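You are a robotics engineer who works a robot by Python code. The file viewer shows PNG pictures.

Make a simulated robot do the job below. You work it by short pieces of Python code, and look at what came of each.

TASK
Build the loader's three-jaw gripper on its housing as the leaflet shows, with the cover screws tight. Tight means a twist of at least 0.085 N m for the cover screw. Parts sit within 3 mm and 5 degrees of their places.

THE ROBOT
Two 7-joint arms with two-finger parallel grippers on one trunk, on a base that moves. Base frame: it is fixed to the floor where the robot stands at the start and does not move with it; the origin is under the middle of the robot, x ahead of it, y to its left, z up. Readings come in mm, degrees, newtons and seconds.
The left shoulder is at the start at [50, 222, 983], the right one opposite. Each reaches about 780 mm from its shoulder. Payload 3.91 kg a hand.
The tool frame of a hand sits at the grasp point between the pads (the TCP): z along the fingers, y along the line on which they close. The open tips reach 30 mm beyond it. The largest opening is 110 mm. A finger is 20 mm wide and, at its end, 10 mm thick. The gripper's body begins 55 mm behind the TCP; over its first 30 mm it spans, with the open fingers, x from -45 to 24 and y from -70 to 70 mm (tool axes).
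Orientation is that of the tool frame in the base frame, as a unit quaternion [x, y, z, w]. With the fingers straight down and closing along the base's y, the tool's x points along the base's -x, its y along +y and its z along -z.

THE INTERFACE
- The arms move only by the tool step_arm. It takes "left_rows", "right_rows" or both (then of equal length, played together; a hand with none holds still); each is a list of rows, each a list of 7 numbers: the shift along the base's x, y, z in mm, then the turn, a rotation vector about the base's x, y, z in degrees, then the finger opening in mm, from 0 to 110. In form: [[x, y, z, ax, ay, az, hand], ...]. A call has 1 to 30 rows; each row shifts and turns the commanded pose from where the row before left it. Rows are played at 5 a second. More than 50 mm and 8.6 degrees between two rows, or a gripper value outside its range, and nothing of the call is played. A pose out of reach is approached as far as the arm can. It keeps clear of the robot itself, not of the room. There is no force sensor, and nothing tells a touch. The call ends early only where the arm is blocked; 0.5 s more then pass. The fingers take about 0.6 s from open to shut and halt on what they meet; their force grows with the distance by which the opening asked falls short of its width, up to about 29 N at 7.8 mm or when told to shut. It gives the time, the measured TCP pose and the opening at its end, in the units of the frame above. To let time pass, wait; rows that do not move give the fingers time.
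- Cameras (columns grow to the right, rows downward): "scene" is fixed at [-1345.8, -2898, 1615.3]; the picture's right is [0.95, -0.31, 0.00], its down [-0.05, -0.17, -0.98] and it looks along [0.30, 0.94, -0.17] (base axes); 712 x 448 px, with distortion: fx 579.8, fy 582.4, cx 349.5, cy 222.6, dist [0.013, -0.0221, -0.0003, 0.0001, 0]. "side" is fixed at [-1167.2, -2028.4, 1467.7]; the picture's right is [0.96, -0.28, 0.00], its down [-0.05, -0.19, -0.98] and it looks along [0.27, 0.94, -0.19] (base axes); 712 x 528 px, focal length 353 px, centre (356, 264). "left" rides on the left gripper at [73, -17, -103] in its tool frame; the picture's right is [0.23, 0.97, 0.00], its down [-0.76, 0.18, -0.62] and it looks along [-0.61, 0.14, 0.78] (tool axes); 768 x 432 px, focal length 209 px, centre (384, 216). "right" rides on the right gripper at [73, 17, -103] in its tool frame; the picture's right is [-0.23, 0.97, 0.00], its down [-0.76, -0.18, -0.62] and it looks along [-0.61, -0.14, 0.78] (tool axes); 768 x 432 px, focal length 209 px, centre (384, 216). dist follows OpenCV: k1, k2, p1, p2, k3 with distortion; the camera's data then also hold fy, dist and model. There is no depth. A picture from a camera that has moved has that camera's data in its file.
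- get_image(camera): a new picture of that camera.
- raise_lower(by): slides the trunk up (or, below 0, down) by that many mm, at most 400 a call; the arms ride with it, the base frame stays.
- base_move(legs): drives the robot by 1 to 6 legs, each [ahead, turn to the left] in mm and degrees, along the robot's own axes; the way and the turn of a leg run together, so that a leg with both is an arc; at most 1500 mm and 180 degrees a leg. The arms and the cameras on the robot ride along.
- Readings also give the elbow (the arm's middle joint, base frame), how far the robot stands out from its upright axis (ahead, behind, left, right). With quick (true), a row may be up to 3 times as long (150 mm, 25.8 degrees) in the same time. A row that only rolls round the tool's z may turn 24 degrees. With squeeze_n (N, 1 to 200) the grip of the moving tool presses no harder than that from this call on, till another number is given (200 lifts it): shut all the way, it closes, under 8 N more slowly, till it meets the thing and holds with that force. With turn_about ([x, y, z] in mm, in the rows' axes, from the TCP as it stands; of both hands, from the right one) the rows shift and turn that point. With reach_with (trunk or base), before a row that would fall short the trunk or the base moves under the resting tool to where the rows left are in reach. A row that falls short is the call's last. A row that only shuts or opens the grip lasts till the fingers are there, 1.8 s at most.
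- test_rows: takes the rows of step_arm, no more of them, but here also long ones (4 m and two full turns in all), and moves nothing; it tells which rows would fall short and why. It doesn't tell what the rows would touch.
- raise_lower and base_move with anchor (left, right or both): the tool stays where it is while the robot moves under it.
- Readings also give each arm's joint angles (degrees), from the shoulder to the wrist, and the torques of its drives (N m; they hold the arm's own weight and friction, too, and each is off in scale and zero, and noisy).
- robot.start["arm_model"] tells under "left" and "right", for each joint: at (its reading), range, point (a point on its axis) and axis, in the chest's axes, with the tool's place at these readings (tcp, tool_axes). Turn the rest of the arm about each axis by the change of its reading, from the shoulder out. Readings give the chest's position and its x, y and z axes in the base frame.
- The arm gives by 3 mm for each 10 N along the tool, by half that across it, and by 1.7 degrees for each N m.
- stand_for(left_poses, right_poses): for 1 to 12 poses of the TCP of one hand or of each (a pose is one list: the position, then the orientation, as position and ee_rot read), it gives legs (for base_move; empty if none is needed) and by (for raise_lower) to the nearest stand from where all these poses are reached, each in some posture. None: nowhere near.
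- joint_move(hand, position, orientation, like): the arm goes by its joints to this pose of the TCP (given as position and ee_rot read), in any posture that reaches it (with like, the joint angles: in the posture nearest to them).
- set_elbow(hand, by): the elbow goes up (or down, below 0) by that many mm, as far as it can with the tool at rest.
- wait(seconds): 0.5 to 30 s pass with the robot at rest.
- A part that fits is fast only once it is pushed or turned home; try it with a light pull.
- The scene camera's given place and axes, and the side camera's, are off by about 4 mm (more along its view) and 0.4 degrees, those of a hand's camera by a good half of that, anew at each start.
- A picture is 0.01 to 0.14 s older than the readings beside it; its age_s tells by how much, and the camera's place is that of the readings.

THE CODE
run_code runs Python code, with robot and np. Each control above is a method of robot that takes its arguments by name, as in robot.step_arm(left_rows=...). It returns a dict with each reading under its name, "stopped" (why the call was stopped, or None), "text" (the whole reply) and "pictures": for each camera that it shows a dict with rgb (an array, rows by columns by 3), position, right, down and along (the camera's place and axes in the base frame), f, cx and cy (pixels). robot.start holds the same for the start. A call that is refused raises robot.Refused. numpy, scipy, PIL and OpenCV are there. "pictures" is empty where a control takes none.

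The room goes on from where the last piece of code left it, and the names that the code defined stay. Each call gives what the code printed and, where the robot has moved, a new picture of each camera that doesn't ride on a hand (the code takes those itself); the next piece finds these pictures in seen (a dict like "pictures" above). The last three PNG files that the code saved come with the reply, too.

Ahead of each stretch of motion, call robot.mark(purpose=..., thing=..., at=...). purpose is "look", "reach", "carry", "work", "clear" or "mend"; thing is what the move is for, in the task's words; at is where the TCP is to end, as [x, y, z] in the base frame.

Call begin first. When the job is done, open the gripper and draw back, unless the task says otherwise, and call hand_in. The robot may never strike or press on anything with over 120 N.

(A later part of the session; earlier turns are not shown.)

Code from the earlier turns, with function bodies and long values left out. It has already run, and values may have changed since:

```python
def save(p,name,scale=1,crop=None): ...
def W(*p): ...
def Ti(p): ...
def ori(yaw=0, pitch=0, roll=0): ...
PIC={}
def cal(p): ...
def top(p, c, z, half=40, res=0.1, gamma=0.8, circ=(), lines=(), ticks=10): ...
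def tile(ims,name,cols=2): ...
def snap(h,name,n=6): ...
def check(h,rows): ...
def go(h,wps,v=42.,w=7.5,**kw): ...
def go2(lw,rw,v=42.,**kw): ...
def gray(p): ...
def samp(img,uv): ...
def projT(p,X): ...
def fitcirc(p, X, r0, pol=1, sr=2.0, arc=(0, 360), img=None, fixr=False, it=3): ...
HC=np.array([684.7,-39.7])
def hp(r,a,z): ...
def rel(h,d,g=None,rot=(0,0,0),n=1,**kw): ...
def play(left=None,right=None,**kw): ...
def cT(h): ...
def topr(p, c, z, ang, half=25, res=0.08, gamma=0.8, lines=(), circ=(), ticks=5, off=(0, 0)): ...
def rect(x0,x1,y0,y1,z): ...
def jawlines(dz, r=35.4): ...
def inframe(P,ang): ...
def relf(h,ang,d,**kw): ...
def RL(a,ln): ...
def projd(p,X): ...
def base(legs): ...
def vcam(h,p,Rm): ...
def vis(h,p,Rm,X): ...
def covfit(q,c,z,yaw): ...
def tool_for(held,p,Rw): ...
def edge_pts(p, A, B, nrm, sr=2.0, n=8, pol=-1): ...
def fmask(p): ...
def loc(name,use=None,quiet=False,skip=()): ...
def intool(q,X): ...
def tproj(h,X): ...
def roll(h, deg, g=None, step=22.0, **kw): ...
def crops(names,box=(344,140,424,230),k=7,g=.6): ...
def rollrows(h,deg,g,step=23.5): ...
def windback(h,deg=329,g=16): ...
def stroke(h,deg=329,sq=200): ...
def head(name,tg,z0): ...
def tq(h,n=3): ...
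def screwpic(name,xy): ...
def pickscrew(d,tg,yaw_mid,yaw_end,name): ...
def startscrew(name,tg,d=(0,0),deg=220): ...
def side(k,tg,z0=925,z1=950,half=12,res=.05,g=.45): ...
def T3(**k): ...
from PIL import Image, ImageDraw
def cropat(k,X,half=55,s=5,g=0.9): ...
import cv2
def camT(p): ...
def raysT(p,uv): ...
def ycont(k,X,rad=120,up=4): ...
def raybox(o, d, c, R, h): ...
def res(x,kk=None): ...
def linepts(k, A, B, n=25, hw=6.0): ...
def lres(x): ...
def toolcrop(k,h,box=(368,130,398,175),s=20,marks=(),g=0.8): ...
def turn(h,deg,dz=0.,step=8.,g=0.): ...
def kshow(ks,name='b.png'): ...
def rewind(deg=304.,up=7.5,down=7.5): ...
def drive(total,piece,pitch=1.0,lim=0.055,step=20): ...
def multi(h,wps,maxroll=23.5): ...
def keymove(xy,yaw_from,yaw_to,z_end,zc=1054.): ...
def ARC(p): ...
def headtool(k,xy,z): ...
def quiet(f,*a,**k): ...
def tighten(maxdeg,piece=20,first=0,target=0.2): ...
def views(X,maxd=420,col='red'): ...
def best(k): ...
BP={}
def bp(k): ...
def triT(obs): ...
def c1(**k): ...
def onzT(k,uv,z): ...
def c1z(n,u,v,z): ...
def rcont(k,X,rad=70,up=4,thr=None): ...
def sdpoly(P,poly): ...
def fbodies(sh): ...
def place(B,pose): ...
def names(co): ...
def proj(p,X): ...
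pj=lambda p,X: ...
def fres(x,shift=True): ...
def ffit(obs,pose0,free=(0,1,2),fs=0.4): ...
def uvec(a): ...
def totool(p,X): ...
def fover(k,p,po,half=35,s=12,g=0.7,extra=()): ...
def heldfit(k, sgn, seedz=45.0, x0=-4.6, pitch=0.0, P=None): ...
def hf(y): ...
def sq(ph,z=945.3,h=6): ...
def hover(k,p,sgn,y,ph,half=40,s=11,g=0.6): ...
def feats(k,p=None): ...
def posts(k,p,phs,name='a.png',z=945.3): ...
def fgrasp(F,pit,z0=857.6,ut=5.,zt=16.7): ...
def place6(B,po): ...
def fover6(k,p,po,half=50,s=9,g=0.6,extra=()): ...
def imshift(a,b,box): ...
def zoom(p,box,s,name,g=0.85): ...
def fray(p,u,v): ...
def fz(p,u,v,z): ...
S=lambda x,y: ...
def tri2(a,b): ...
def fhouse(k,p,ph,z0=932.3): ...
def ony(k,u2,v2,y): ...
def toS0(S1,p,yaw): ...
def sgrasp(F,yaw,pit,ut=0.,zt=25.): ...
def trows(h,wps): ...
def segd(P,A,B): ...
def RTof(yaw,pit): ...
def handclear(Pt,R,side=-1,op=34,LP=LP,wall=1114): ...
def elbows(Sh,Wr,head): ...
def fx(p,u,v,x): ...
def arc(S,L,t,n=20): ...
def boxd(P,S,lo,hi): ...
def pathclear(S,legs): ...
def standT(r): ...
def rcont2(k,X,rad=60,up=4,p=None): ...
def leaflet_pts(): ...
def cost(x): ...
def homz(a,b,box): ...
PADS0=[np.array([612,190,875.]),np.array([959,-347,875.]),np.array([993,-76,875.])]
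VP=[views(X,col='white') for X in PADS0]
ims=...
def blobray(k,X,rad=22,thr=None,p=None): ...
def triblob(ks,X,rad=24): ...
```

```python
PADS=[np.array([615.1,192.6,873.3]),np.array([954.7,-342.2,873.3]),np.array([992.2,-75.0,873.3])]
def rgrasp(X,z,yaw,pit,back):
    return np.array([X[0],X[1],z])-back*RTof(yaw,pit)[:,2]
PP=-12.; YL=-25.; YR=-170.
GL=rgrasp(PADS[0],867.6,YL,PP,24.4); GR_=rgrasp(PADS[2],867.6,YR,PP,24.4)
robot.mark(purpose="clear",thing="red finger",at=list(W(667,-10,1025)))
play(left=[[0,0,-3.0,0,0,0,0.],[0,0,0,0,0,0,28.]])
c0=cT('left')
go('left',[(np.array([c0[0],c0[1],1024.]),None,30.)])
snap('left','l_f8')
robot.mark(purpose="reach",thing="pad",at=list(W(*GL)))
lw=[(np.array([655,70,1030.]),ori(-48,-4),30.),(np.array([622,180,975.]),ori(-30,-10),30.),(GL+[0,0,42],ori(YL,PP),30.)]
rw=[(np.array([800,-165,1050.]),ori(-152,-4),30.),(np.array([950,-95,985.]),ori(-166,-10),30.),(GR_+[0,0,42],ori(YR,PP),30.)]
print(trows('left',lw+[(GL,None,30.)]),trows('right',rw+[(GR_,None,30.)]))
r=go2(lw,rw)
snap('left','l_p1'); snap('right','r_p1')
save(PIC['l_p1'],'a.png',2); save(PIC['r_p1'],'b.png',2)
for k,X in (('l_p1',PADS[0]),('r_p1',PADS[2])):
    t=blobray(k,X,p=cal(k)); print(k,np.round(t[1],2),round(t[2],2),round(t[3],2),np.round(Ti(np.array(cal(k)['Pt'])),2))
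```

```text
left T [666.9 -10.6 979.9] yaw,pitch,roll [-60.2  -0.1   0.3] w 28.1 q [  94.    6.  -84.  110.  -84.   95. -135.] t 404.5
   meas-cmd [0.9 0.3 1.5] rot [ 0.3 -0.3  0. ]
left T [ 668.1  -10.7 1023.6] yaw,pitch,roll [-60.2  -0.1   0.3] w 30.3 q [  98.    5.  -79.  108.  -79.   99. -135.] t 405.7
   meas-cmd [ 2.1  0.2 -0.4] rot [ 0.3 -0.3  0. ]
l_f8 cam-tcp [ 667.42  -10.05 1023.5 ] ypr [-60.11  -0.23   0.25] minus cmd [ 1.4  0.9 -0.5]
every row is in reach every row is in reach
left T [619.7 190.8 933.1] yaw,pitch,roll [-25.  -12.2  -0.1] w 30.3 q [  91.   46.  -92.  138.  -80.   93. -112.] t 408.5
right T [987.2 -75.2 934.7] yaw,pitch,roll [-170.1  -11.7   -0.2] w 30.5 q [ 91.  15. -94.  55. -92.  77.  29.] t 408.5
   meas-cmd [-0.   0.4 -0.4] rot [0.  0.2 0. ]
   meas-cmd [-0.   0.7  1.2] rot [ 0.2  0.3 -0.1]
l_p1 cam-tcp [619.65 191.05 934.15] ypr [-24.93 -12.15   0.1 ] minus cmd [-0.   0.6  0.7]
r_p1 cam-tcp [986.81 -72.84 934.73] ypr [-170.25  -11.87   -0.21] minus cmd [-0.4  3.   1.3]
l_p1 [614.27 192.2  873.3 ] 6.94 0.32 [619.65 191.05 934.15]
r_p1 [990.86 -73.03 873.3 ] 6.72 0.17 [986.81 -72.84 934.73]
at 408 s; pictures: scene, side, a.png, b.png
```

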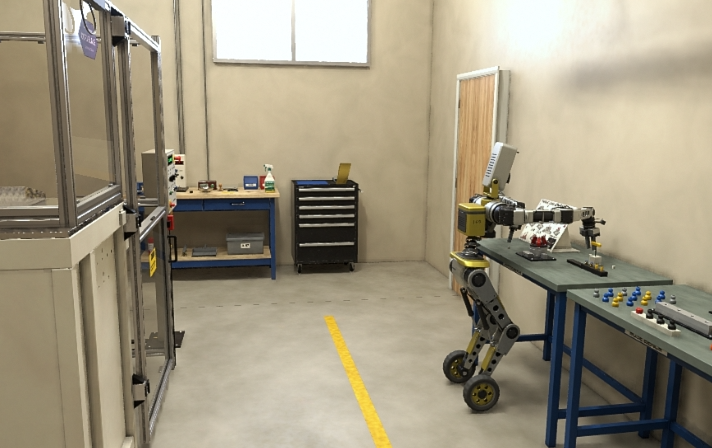

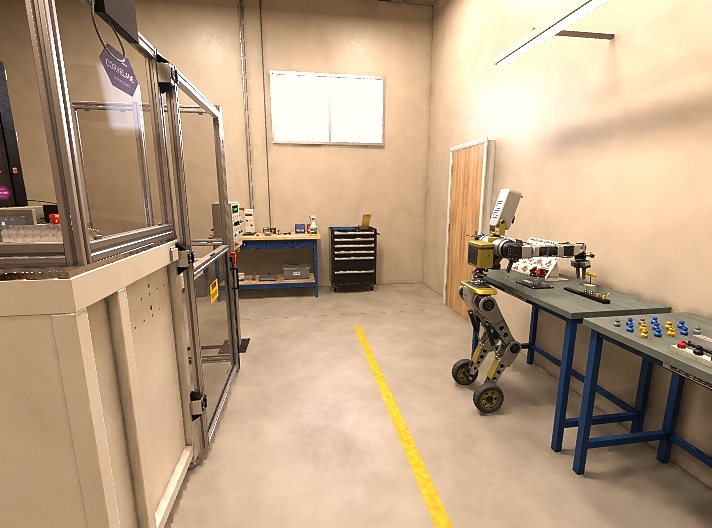

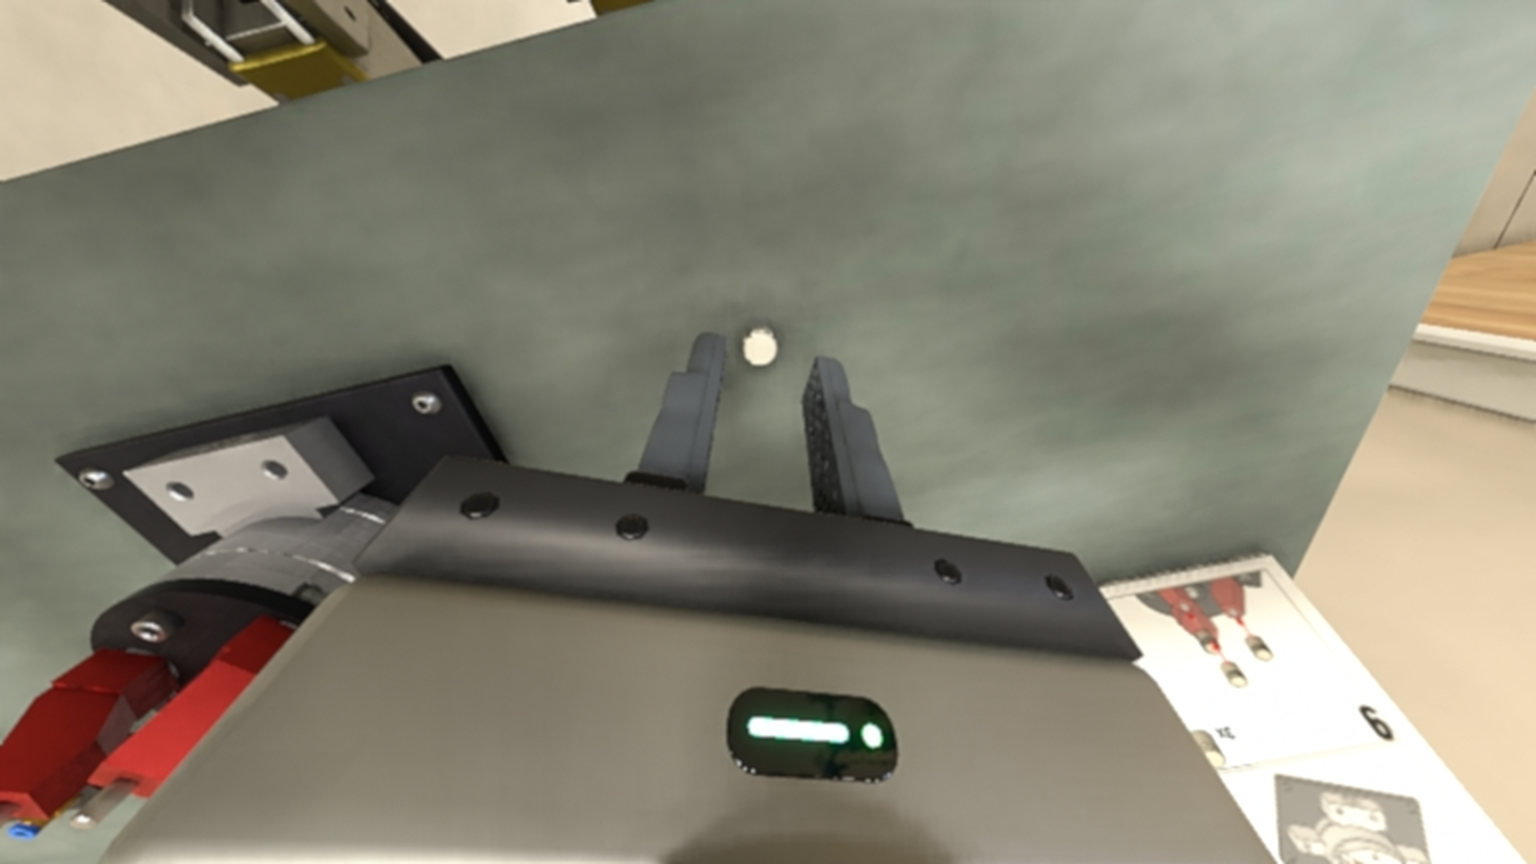

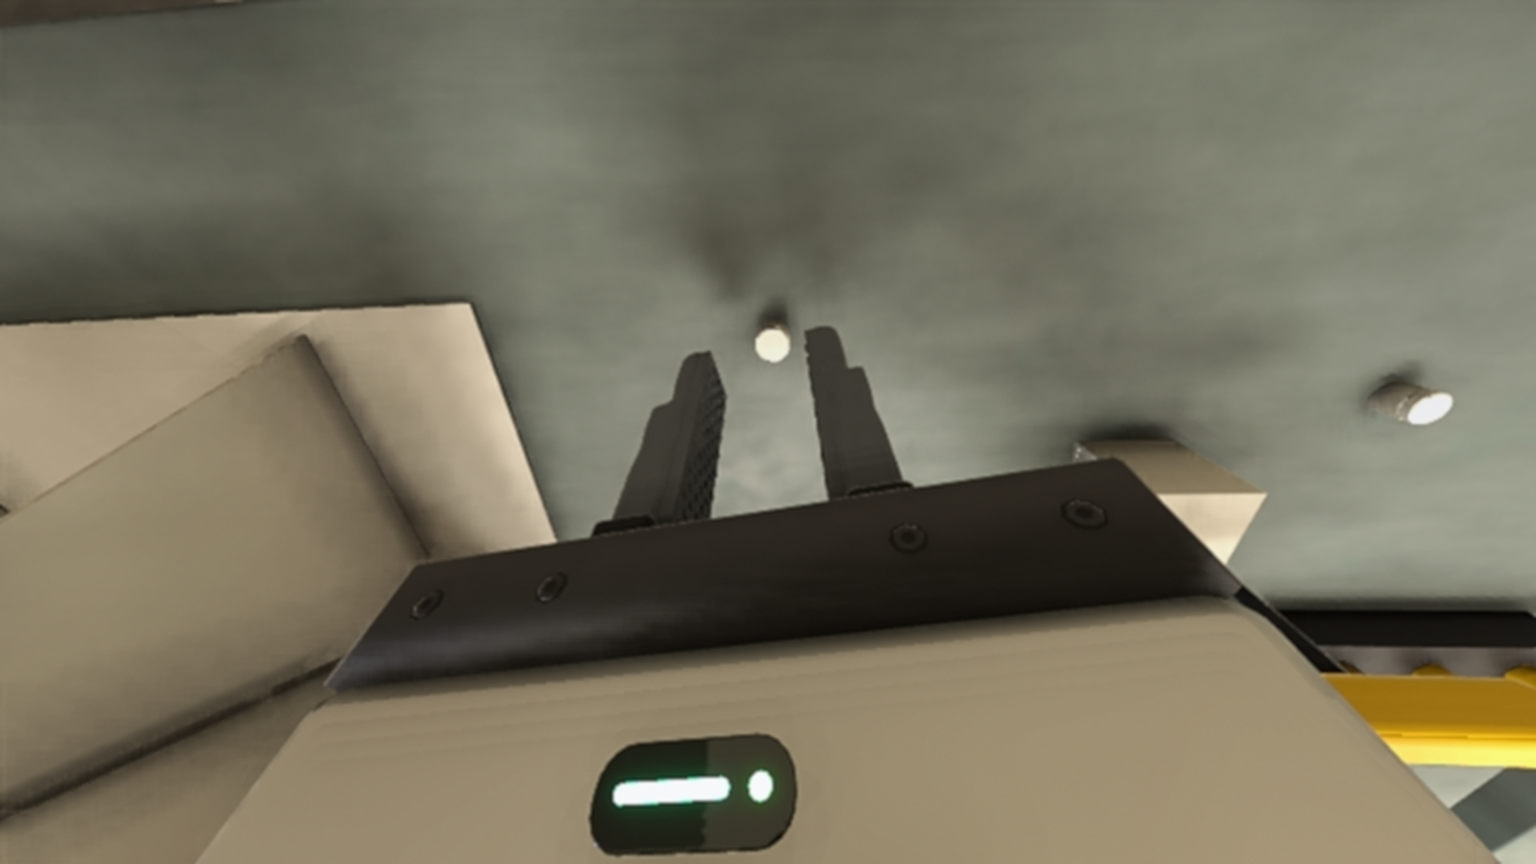

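```python
cl=cT('left')+[-0.8,-1.0,0]; cr=cT('right')+[-0.95,-1.05,0]
r=go2([(cl+[0,0,-25],None,28.),(cl+[0,0,-41.6],None,28.)],[(cr+[0,0,-25],None,28.),(cr+[0,0,-42.3],None,28.)],v=22)
snap('left','l_p2'); snap('right','r_p2')
for k,X in (('l_p2',PADS[0]),('r_p2',PADS[2])):
    q=cal(k); t=blobray(k,X,p=q); c=fitcirc(q,t[1],6.8,pol=-1,sr=1.2); print(k,np.round(t[1],2),round(t[2],2),np.round(c[0],2),round(c[1],2),np.round(totool(q,c[0]),2))
tile([toolcrop('l_p2','left',box=(344,150,424,220),s=10),toolcrop('r_p2','right',box=(344,150,424,220),s=10)],'a.png',2)
```

```text
left T [618.9 190.6 890.1] yaw,pitch,roll [-25.1 -12.3  -0. ] w 28.3 q [  85.   46.  -97.  137.  -89.   90. -113.] t 409.5
right T [985.6 -75.2 891.2] yaw,pitch,roll [-170.1  -11.7   -0.2] w 28.1 q [ 87.  15. -95.  54. -94.  73.  29.] t 409.5
   meas-cmd [ 0.   1.2 -1.8] rot [ 0.1  0.3 -0.1]
   meas-cmd [-0.6  1.7  0. ] rot [ 0.2  0.3 -0.1]
l_p2 cam-tcp [619.73 189.92 891.57] ypr [-24.9  -12.23   0.07] minus cmd [ 0.8  0.5 -0.3]
r_p2 cam-tcp [985.59 -74.21 890.16] ypr [-170.17  -11.78   -0.09] minus cmd [-0.7  2.7 -1. ]
l_p2 [614.24 191.96 873.3 ] 6.83 [614.99 191.96 873.3 ] 7.1 [ 1.17 -0.16 18.95]
r_p2 [981.16 -74.79 873.3 ] 8.97 [982.03 -75.53 873.3 ] 6.09 [-7.1   0.72 15.75]
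at 409 s; pictures: scene, side, a.png
```

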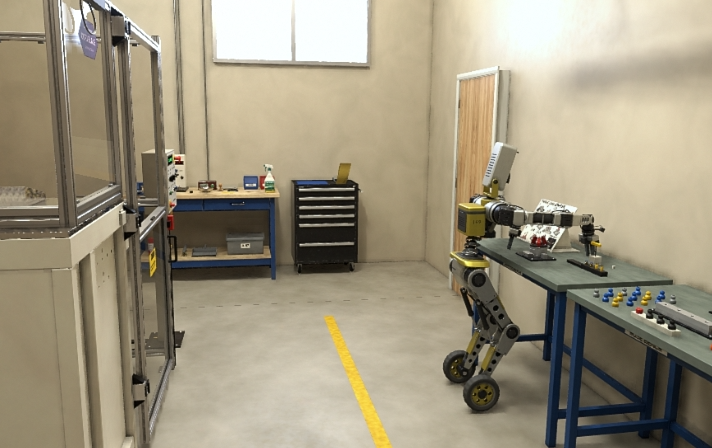

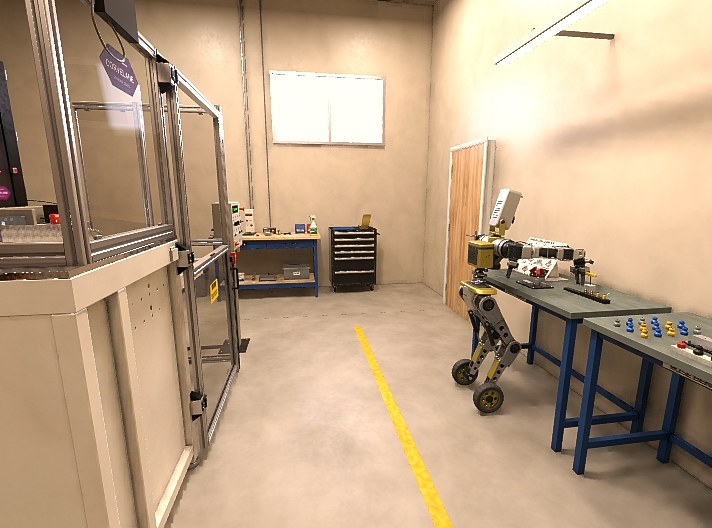

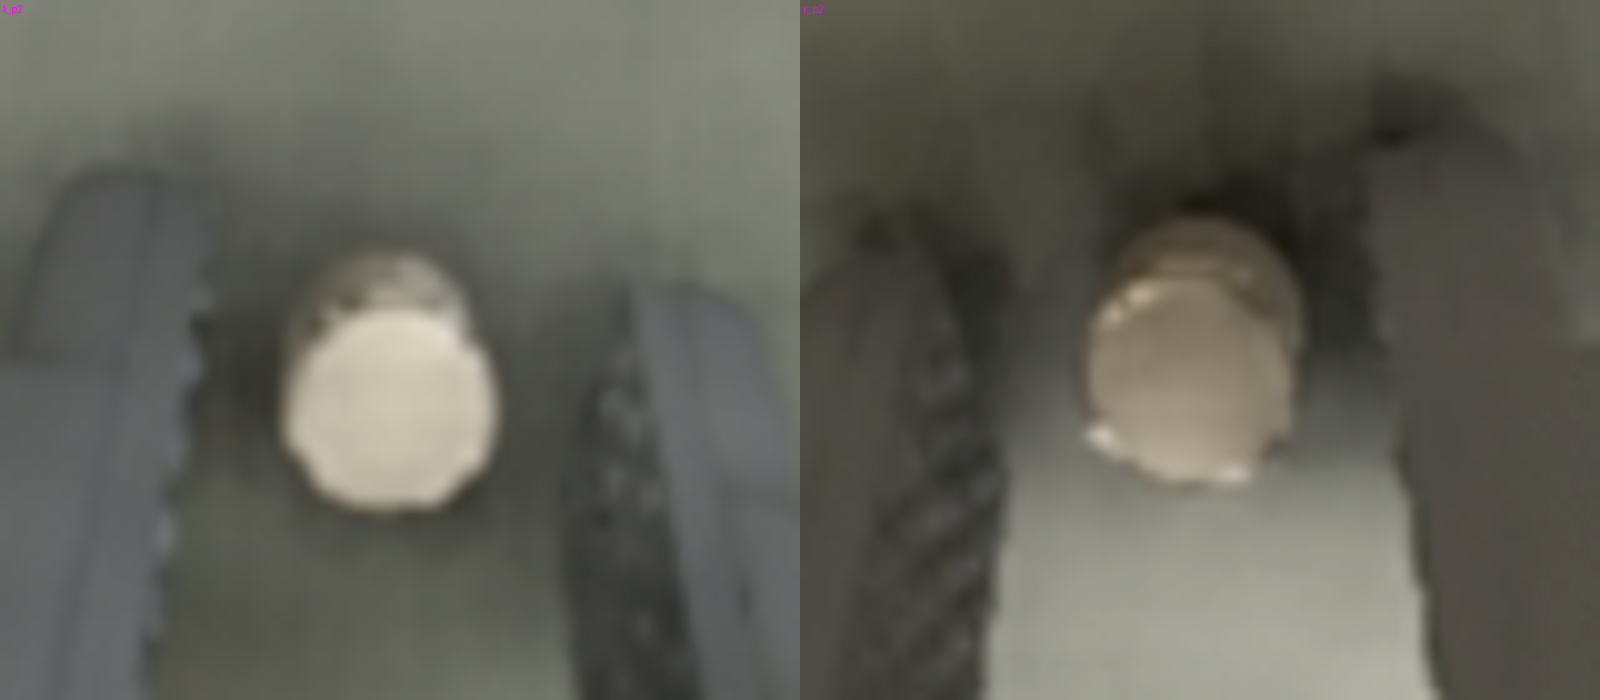

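```python
print(tproj('right',np.array([1.2,0,18.0])),tproj('left',np.array([1.2,0,18.8])))
play(left=[[0,0,0,0,0,0,0.]],right=[[0,0,0,0,0,0,0.]],squeeze_n=10)
play(left=[[0,0,0,0,0,0,0.]],right=[[0,0,0,0,0,0,0.]],squeeze_n=200)
snap('left','l_p3'); snap('right','r_p3')
tile([toolcrop('l_p3','left',box=(344,150,424,220),s=10),toolcrop('r_p3','right',box=(344,150,424,220),s=10)],'a.png',2)
PIN={ph:np.r_[np.array(HC[:2])+23.4*uvec(ph)[:2],983.3] for ph in (0,120,-120)}
q=loc('l_f8')
tile([top(q,HC[:2],983.3,half=40,res=0.09),top(loc('r_g16'),HC[:2],983.3,half=40,res=0.09)],'b.png',2)
```

```text
[381.24 190.02] [383.4  191.34]
left T [619.  190.5 890. ] yaw,pitch,roll [-24.9 -12.2   0.1] w 13.6 q [  85.   46.  -97.  137.  -89.   90. -113.] t 411.0
right T [985.7 -75.1 890.9] yaw,pitch,roll [-170.1  -11.7   -0.2] w 13.6 q [ 87.  15. -95.  54. -94.  73.  29.] t 411.0
   meas-cmd [ 0.1  1.1 -1.9] rot [0.2 0.2 0. ]
   meas-cmd [-0.5  1.9 -0.3] rot [ 0.2  0.3 -0.1]
left T [619.  190.5 890. ] yaw,pitch,roll [-24.9 -12.2   0.1] w 12.9 q [  85.   46.  -97.  137.  -89.   90. -113.] t 411.7
right T [985.7 -75.1 890.9] yaw,pitch,roll [-170.1  -11.7   -0.2] w 13.2 q [ 87.  15. -95.  54. -94.  73.  29.] t 411.7
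   meas-cmd [ 0.1  1.1 -1.9] rot [0.2 0.2 0. ]
   meas-cmd [-0.5  1.9 -0.3] rot [ 0.2  0.3 -0.1]
l_p3 cam-tcp [619.87 189.9  891.59] ypr [-24.89 -12.21   0.05] minus cmd [ 1.   0.4 -0.3]
r_p3 cam-tcp [985.68 -74.09 889.97] ypr [-170.18  -11.78   -0.09] minus cmd [-0.6  2.8 -1.2]
loc l_f8 ['fR', 'fL', 'sL', 'pFL', 'pFR', 'pBL'] ['fF', 'fLs', 'fRs', 'sLb', 'sLf', 'sLo'] shift [-0.49  0.46 -0.44] rms 0.44 TCP [ 666.87   -9.57 1023.01] minus cmd [ 0.83  1.34 -0.99]
loc r_g16 ['sR', 'sL', 'pFL', 'pFR', 'pBL', 'pBR'] ['sLb', 'sLf', 'sLo', 'sRb', 'sRf', 'sRo'] shift [ 0.39  0.16 -0.21] rms 0.78 TCP [ 701.41 -101.11 1052.72] minus cmd [ 1.41 -1.11 -2.28]
at 412 s; pictures: scene, side, a.png, b.png
```

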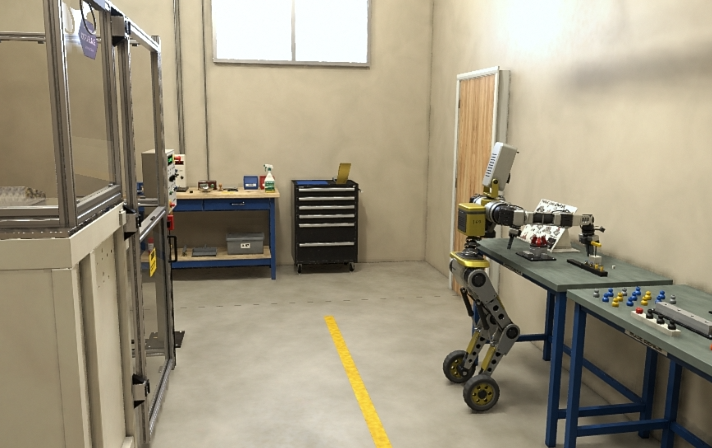

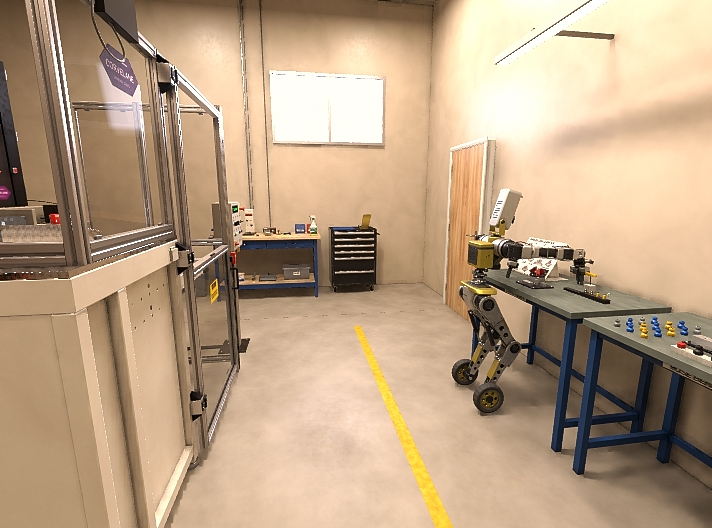

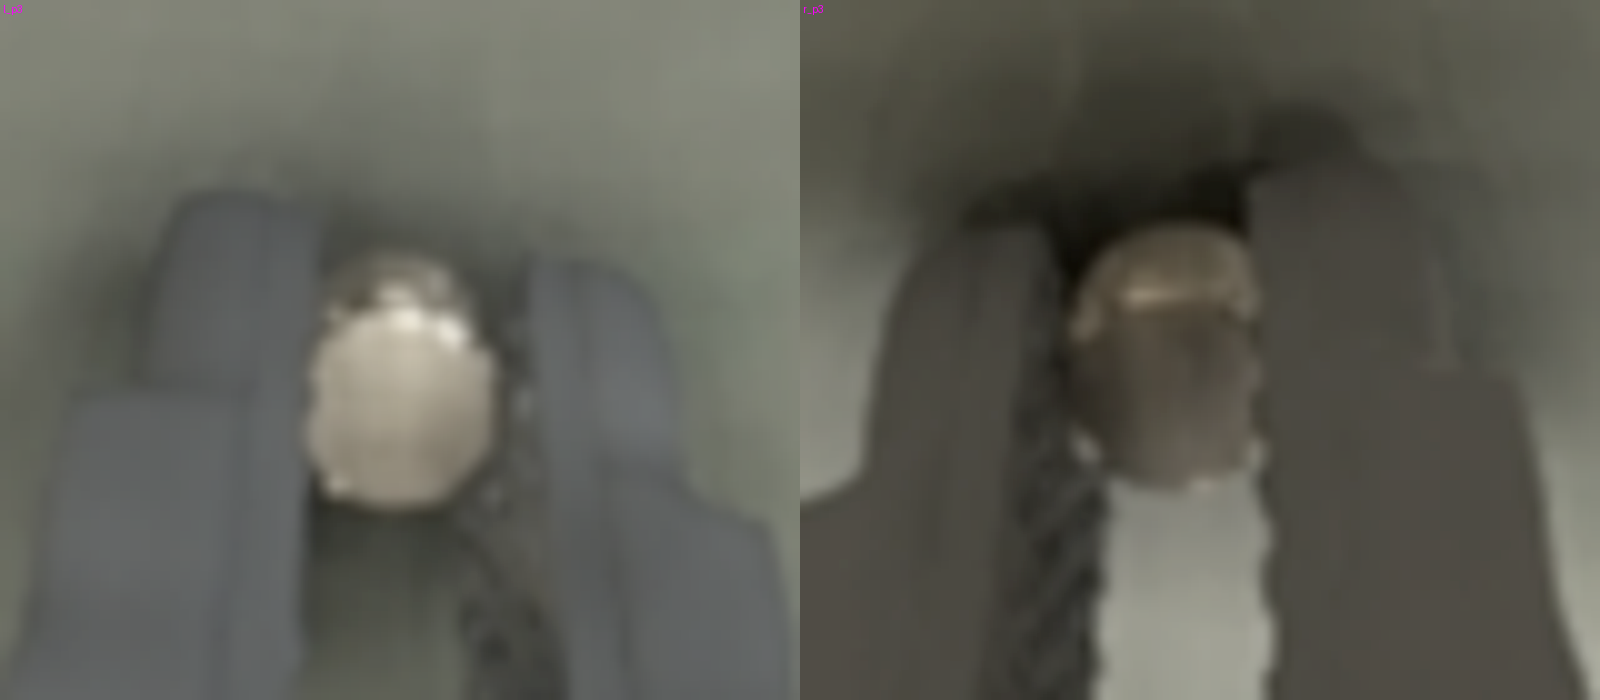

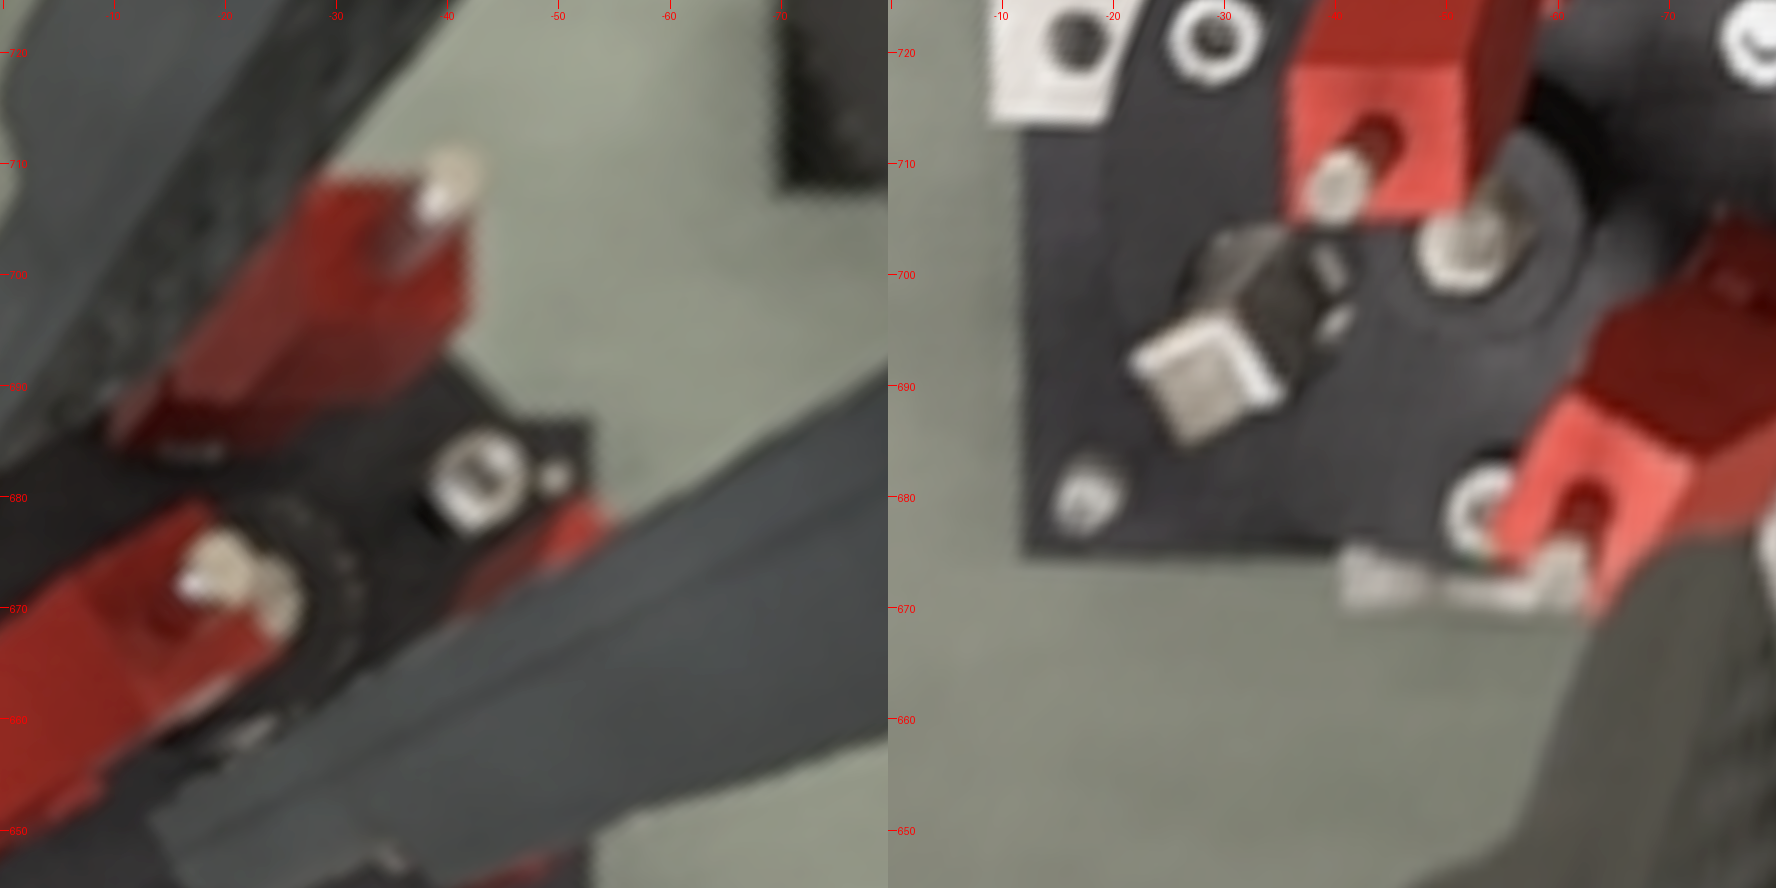

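```python
PIN={0:np.array([708.0,-40.1,983.6]),120:np.array([673.5,-19.7,983.6]),-120:np.array([673.0,-60.1,983.6])}
TL=PIN[120]+5.9*uvec(YL)+[0,0,40.5]-[1.2,1.3,-1.0]
robot.mark(purpose="carry",thing="pad",at=list(W(TL[0],TL[1],1008)))
cl=cT('left'); cr=cT('right')
lw=[(cl+[0,0,40],None,0.),(np.array([650,90,1025.]),None,0.),(TL+[-3,12,9],None,0.),(TL,None,0.)]
rw=[(cr+[0,0,40],None,0.),(np.array([940,-105,1000.]),None,0.),(np.array([870,-150,1045.]),None,0.)]
r=go2(lw,rw)
snap('left','l_p4'); snap('right','r_p4'); p=loc('l_p4'); save(PIC['l_p4'],'a.png',2)
def padview(k,p,padz,ph,half=22,res=0.06):
    t=Ti(np.array(p['Pt'])); ims=[]
    for z,X,r_ in ((t[2]-padz,None,6.9),(983.6,PIN[ph],3.1)):
        c=PIN[ph][:2]; im=top(p,c,z,half=half,res=res,ticks=5,gamma=0.7); im=im if isinstance(im,Image.Image) else Image.fromarray(im)
        d=ImageDraw.Draw(im); m=half/res; d.ellipse((m-r_/res,m-r_/res,m+r_/res,m+r_/res),outline=(0,255,0)); ims.append(im)
    return ims
tile(padview('l_p4',p,16.9,120),'b.png',2)
```

```text
left T [ 678.7  -23.6 1024.4] yaw,pitch,roll [-24.8 -12.2   0. ] w 12.9 q [ 102.    2.  -85.   94.  -66.   99. -109.] t 413.9
right T [ 869.7 -148.2 1045.8] yaw,pitch,roll [-170.1  -11.7   -0.2] w 13.2 q [106.  42. -91.  94. -85.  90.  42.] t 413.9
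   meas-cmd [ 1.  -0.1 -0.7] rot [0.1 0.2 0.1]
   meas-cmd [-0.3  1.8  0.8] rot [ 0.2  0.3 -0.1]
l_p4 cam-tcp [ 679.72  -21.   1024.54] ypr [-24.89 -12.27   0.07] minus cmd [ 2.1  2.5 -0.6]
r_p4 cam-tcp [ 869.92 -147.47 1044.91] ypr [-170.2   -11.76   -0.17] minus cmd [-0.1  2.5 -0.1]
loc l_p4 ['fR', 'fL', 'sR', 'sL', 'pFL', 'pFR', 'pBL', 'pBR'] ['fF', 'fLs', 'fRs', 'sLb', 'sLf', 'sLo', 'sRb', 'sRf', 'sRo'] shift [-0.   -0.65 -0.32] rms 0.37 TCP [ 679.72  -21.74 1024.23] minus cmd [ 2.07  1.76 -0.87]
at 414 s; pictures: scene, side, a.png, b.png
```

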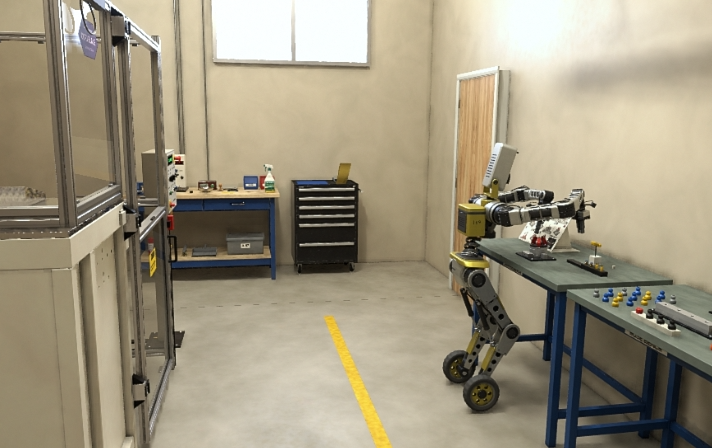

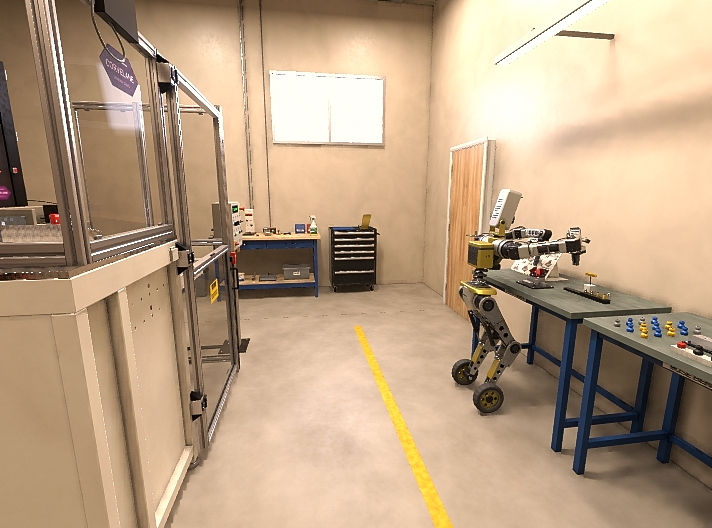

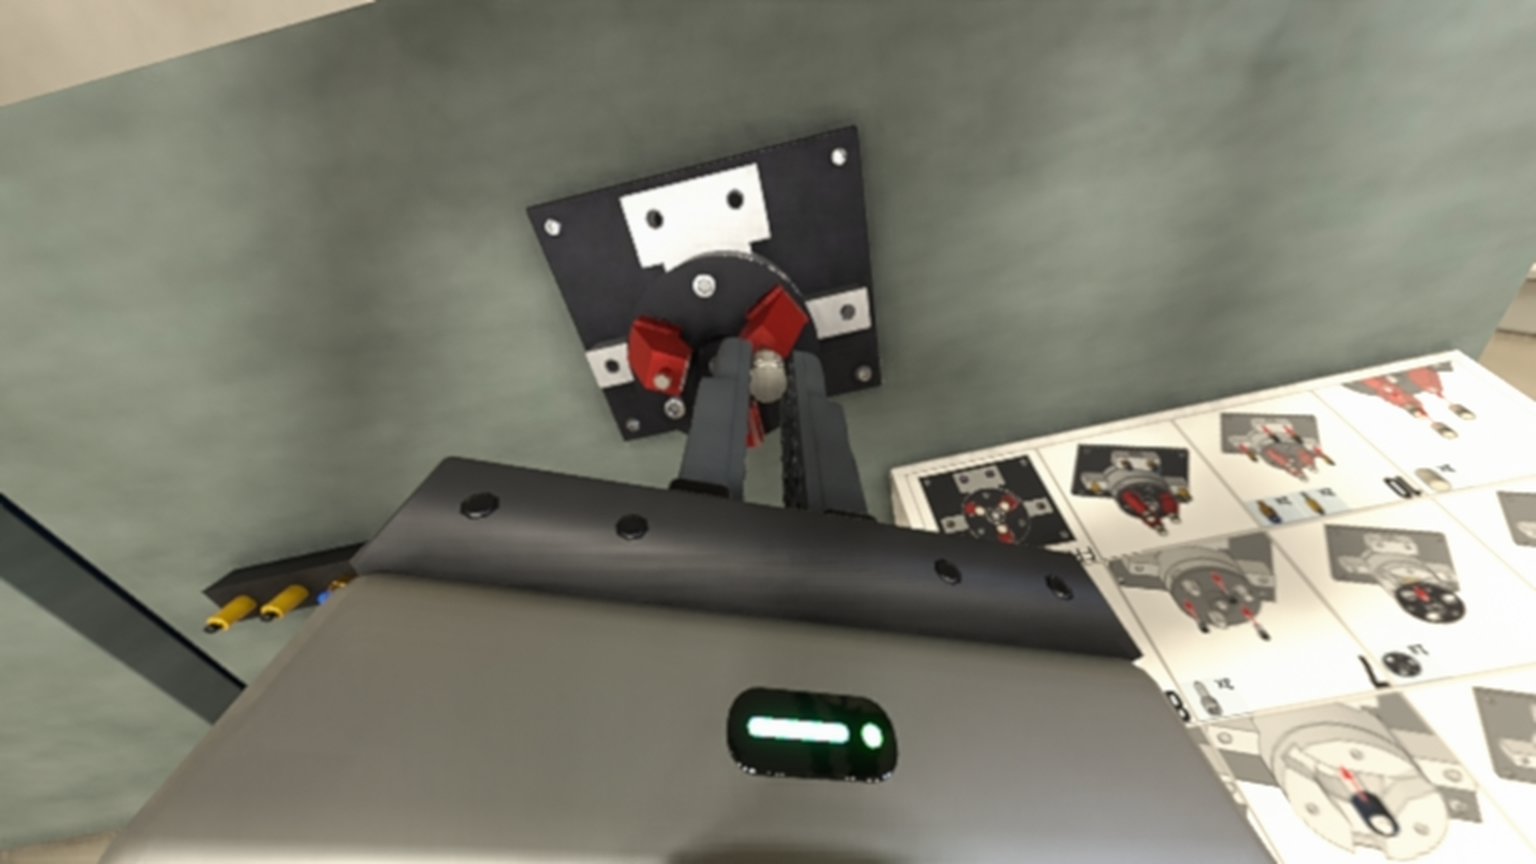

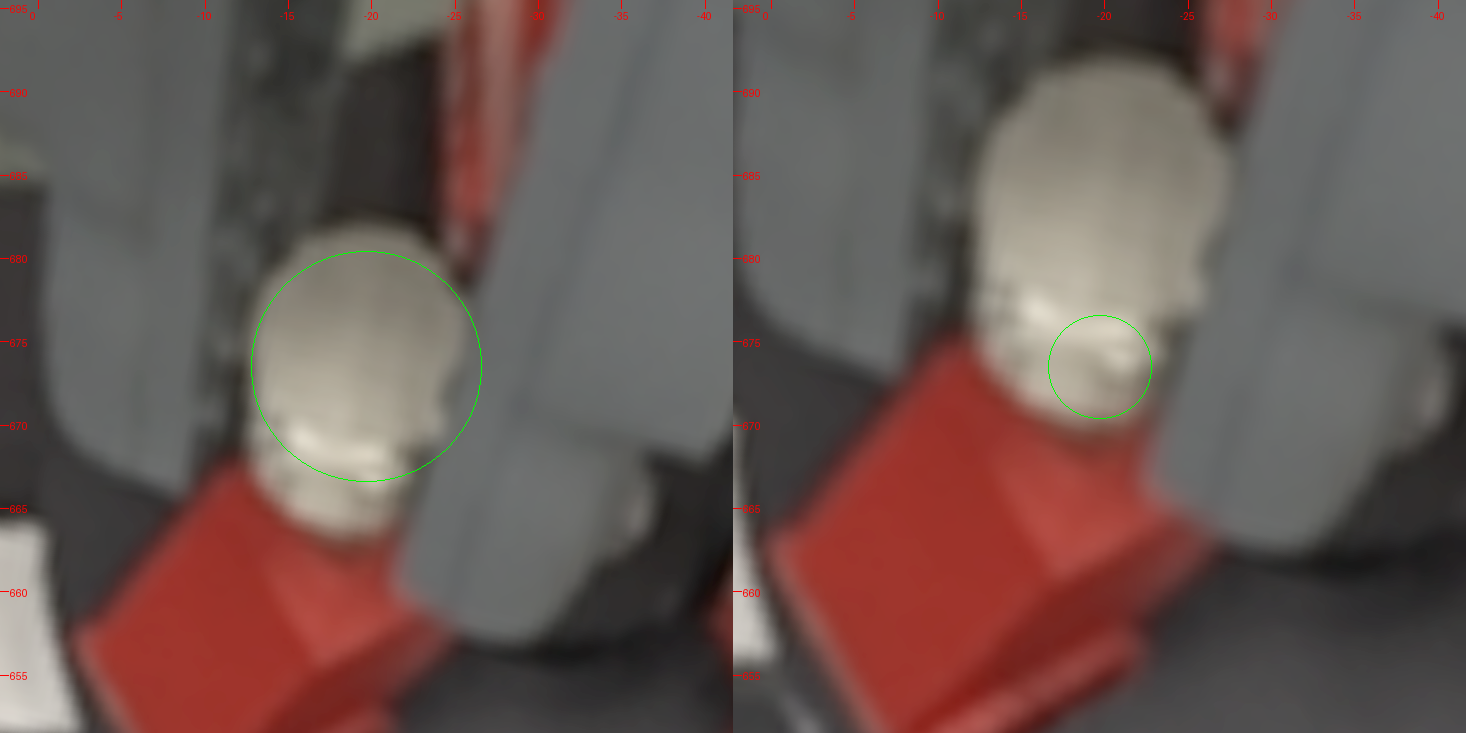

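```python
print(cT('left'), cT('right'))
```

```text
[ 677.65  -23.49 1025.1 ] [ 870. -150. 1045.]
at 414 s; pictures: none, as the robot has not moved
```

```python
snap('left','l_p5'); p=loc('l_p5')
ims=padview('l_p5',p,16.9,120)
tile(ims,'a.png',2)
save(PIC['l_p5'],'b.png',2)
```

```text
l_p5 cam-tcp [ 679.72  -21.   1024.54] ypr [-24.89 -12.27   0.07] minus cmd [ 2.1  2.5 -0.6]
loc l_p5 ['fR', 'fL', 'sR', 'sL', 'pFL', 'pFR', 'pBL', 'pBR'] ['fF', 'fLs', 'fRs', 'sLb', 'sLf', 'sLo', 'sRb', 'sRf', 'sRo'] shift [-0.02 -0.63 -0.31] rms 0.37 TCP [ 679.71  -21.73 1024.24] minus cmd [ 2.06  1.77 -0.86]
at 414 s; pictures: a.png, b.png
```

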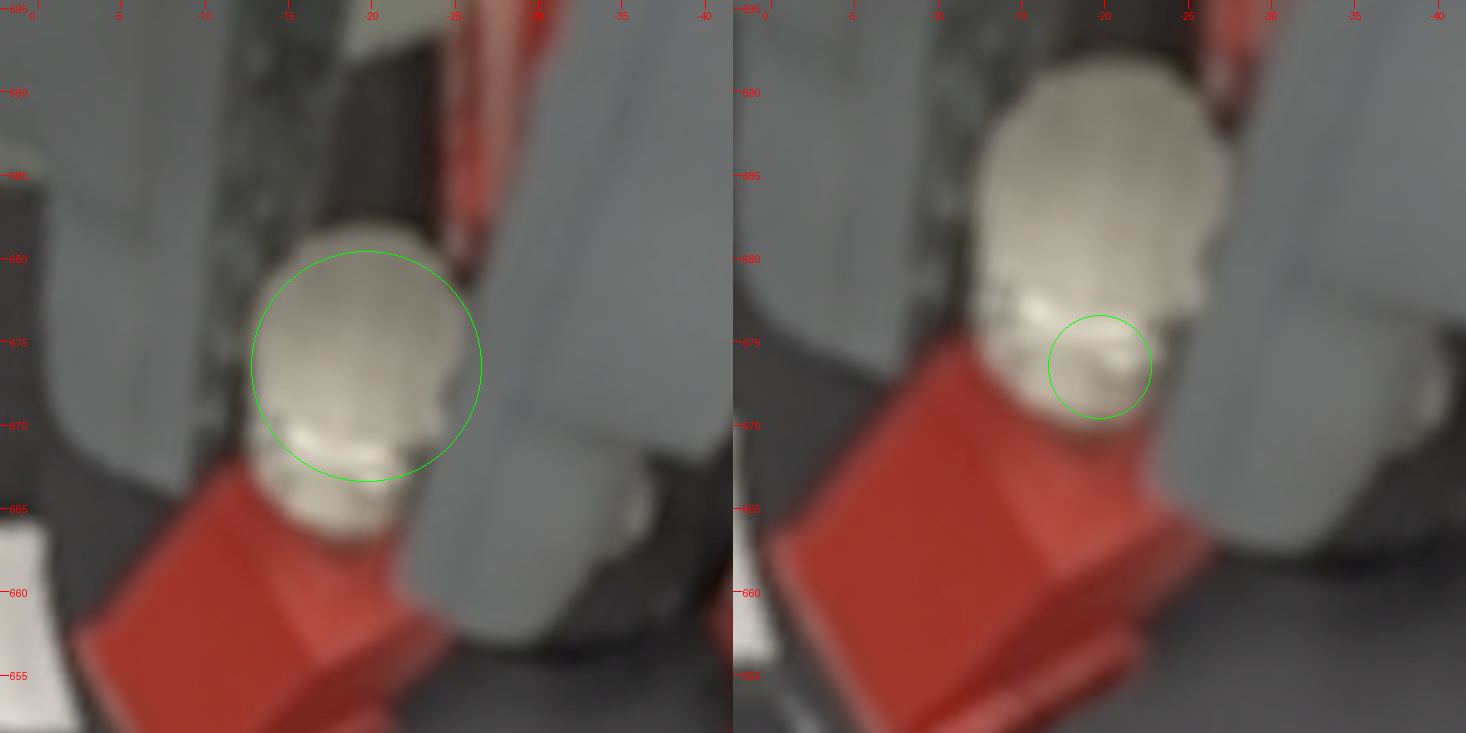

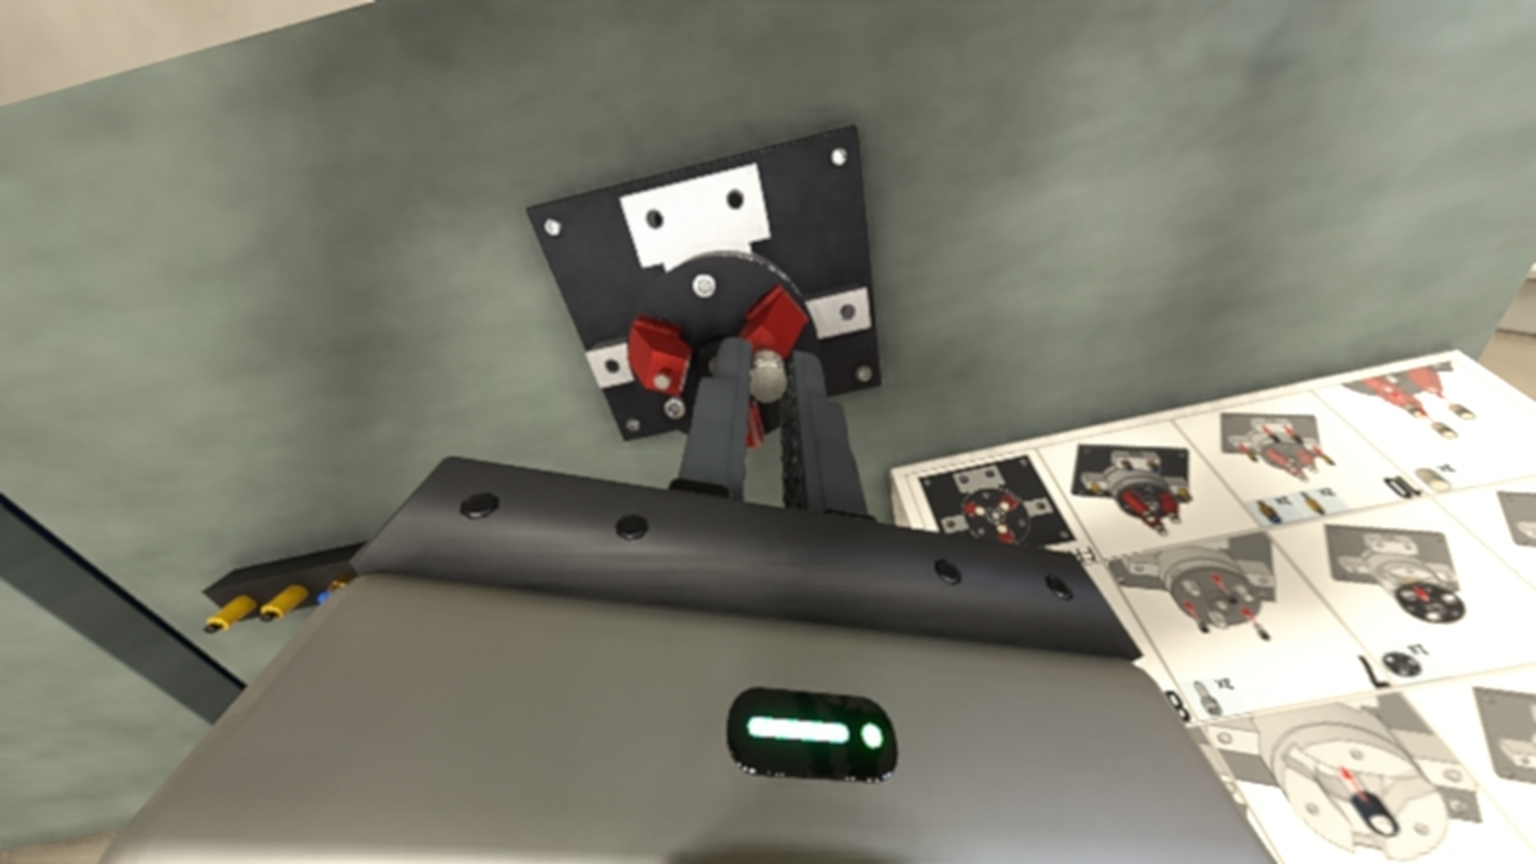

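```python
c=cT('left')
robot.mark(purpose='carry',thing='pad onto the finger pin',at=list(W(c[0]-1.4,c[1]-0.4,1007)))
go('left',[(c+[-1.4,-0.4,-4],None,None),(c+[-1.4,-0.4,-12],None,None)],v=4)
snap('left','l_p6'); p=loc('l_p6')
ims=padview('l_p6',p,16.9,120)
tile(ims,'a.png',2)
print(cT('left'))
```

```text
left T [ 677.7  -23.6 1013. ] yaw,pitch,roll [-25.  -12.2   0. ] w 12.9 q [ 100.    1.  -86.   95.  -68.   98. -109.] t 415.1
   meas-cmd [ 1.4  0.2 -0.1] rot [0.1 0.2 0. ]
l_p6 cam-tcp [ 677.48  -22.97 1014.31] ypr [-24.92 -12.29   0.03] minus cmd [1.2 0.9 1.2]
loc l_p6 ['fR', 'fL', 'sR', 'sL', 'pFL', 'pFR', 'pBL', 'pBR'] ['fF', 'fLs', 'fRs', 'sLb', 'sLf', 'sLo', 'sRb', 'sRf', 'sRo'] shift [-0.02  0.27 -0.79] rms 0.34 TCP [ 677.44  -22.74 1013.52] minus cmd [1.2  1.15 0.42]
[ 676.25  -23.89 1013.1 ]
at 415 s; pictures: scene, side, a.png
```

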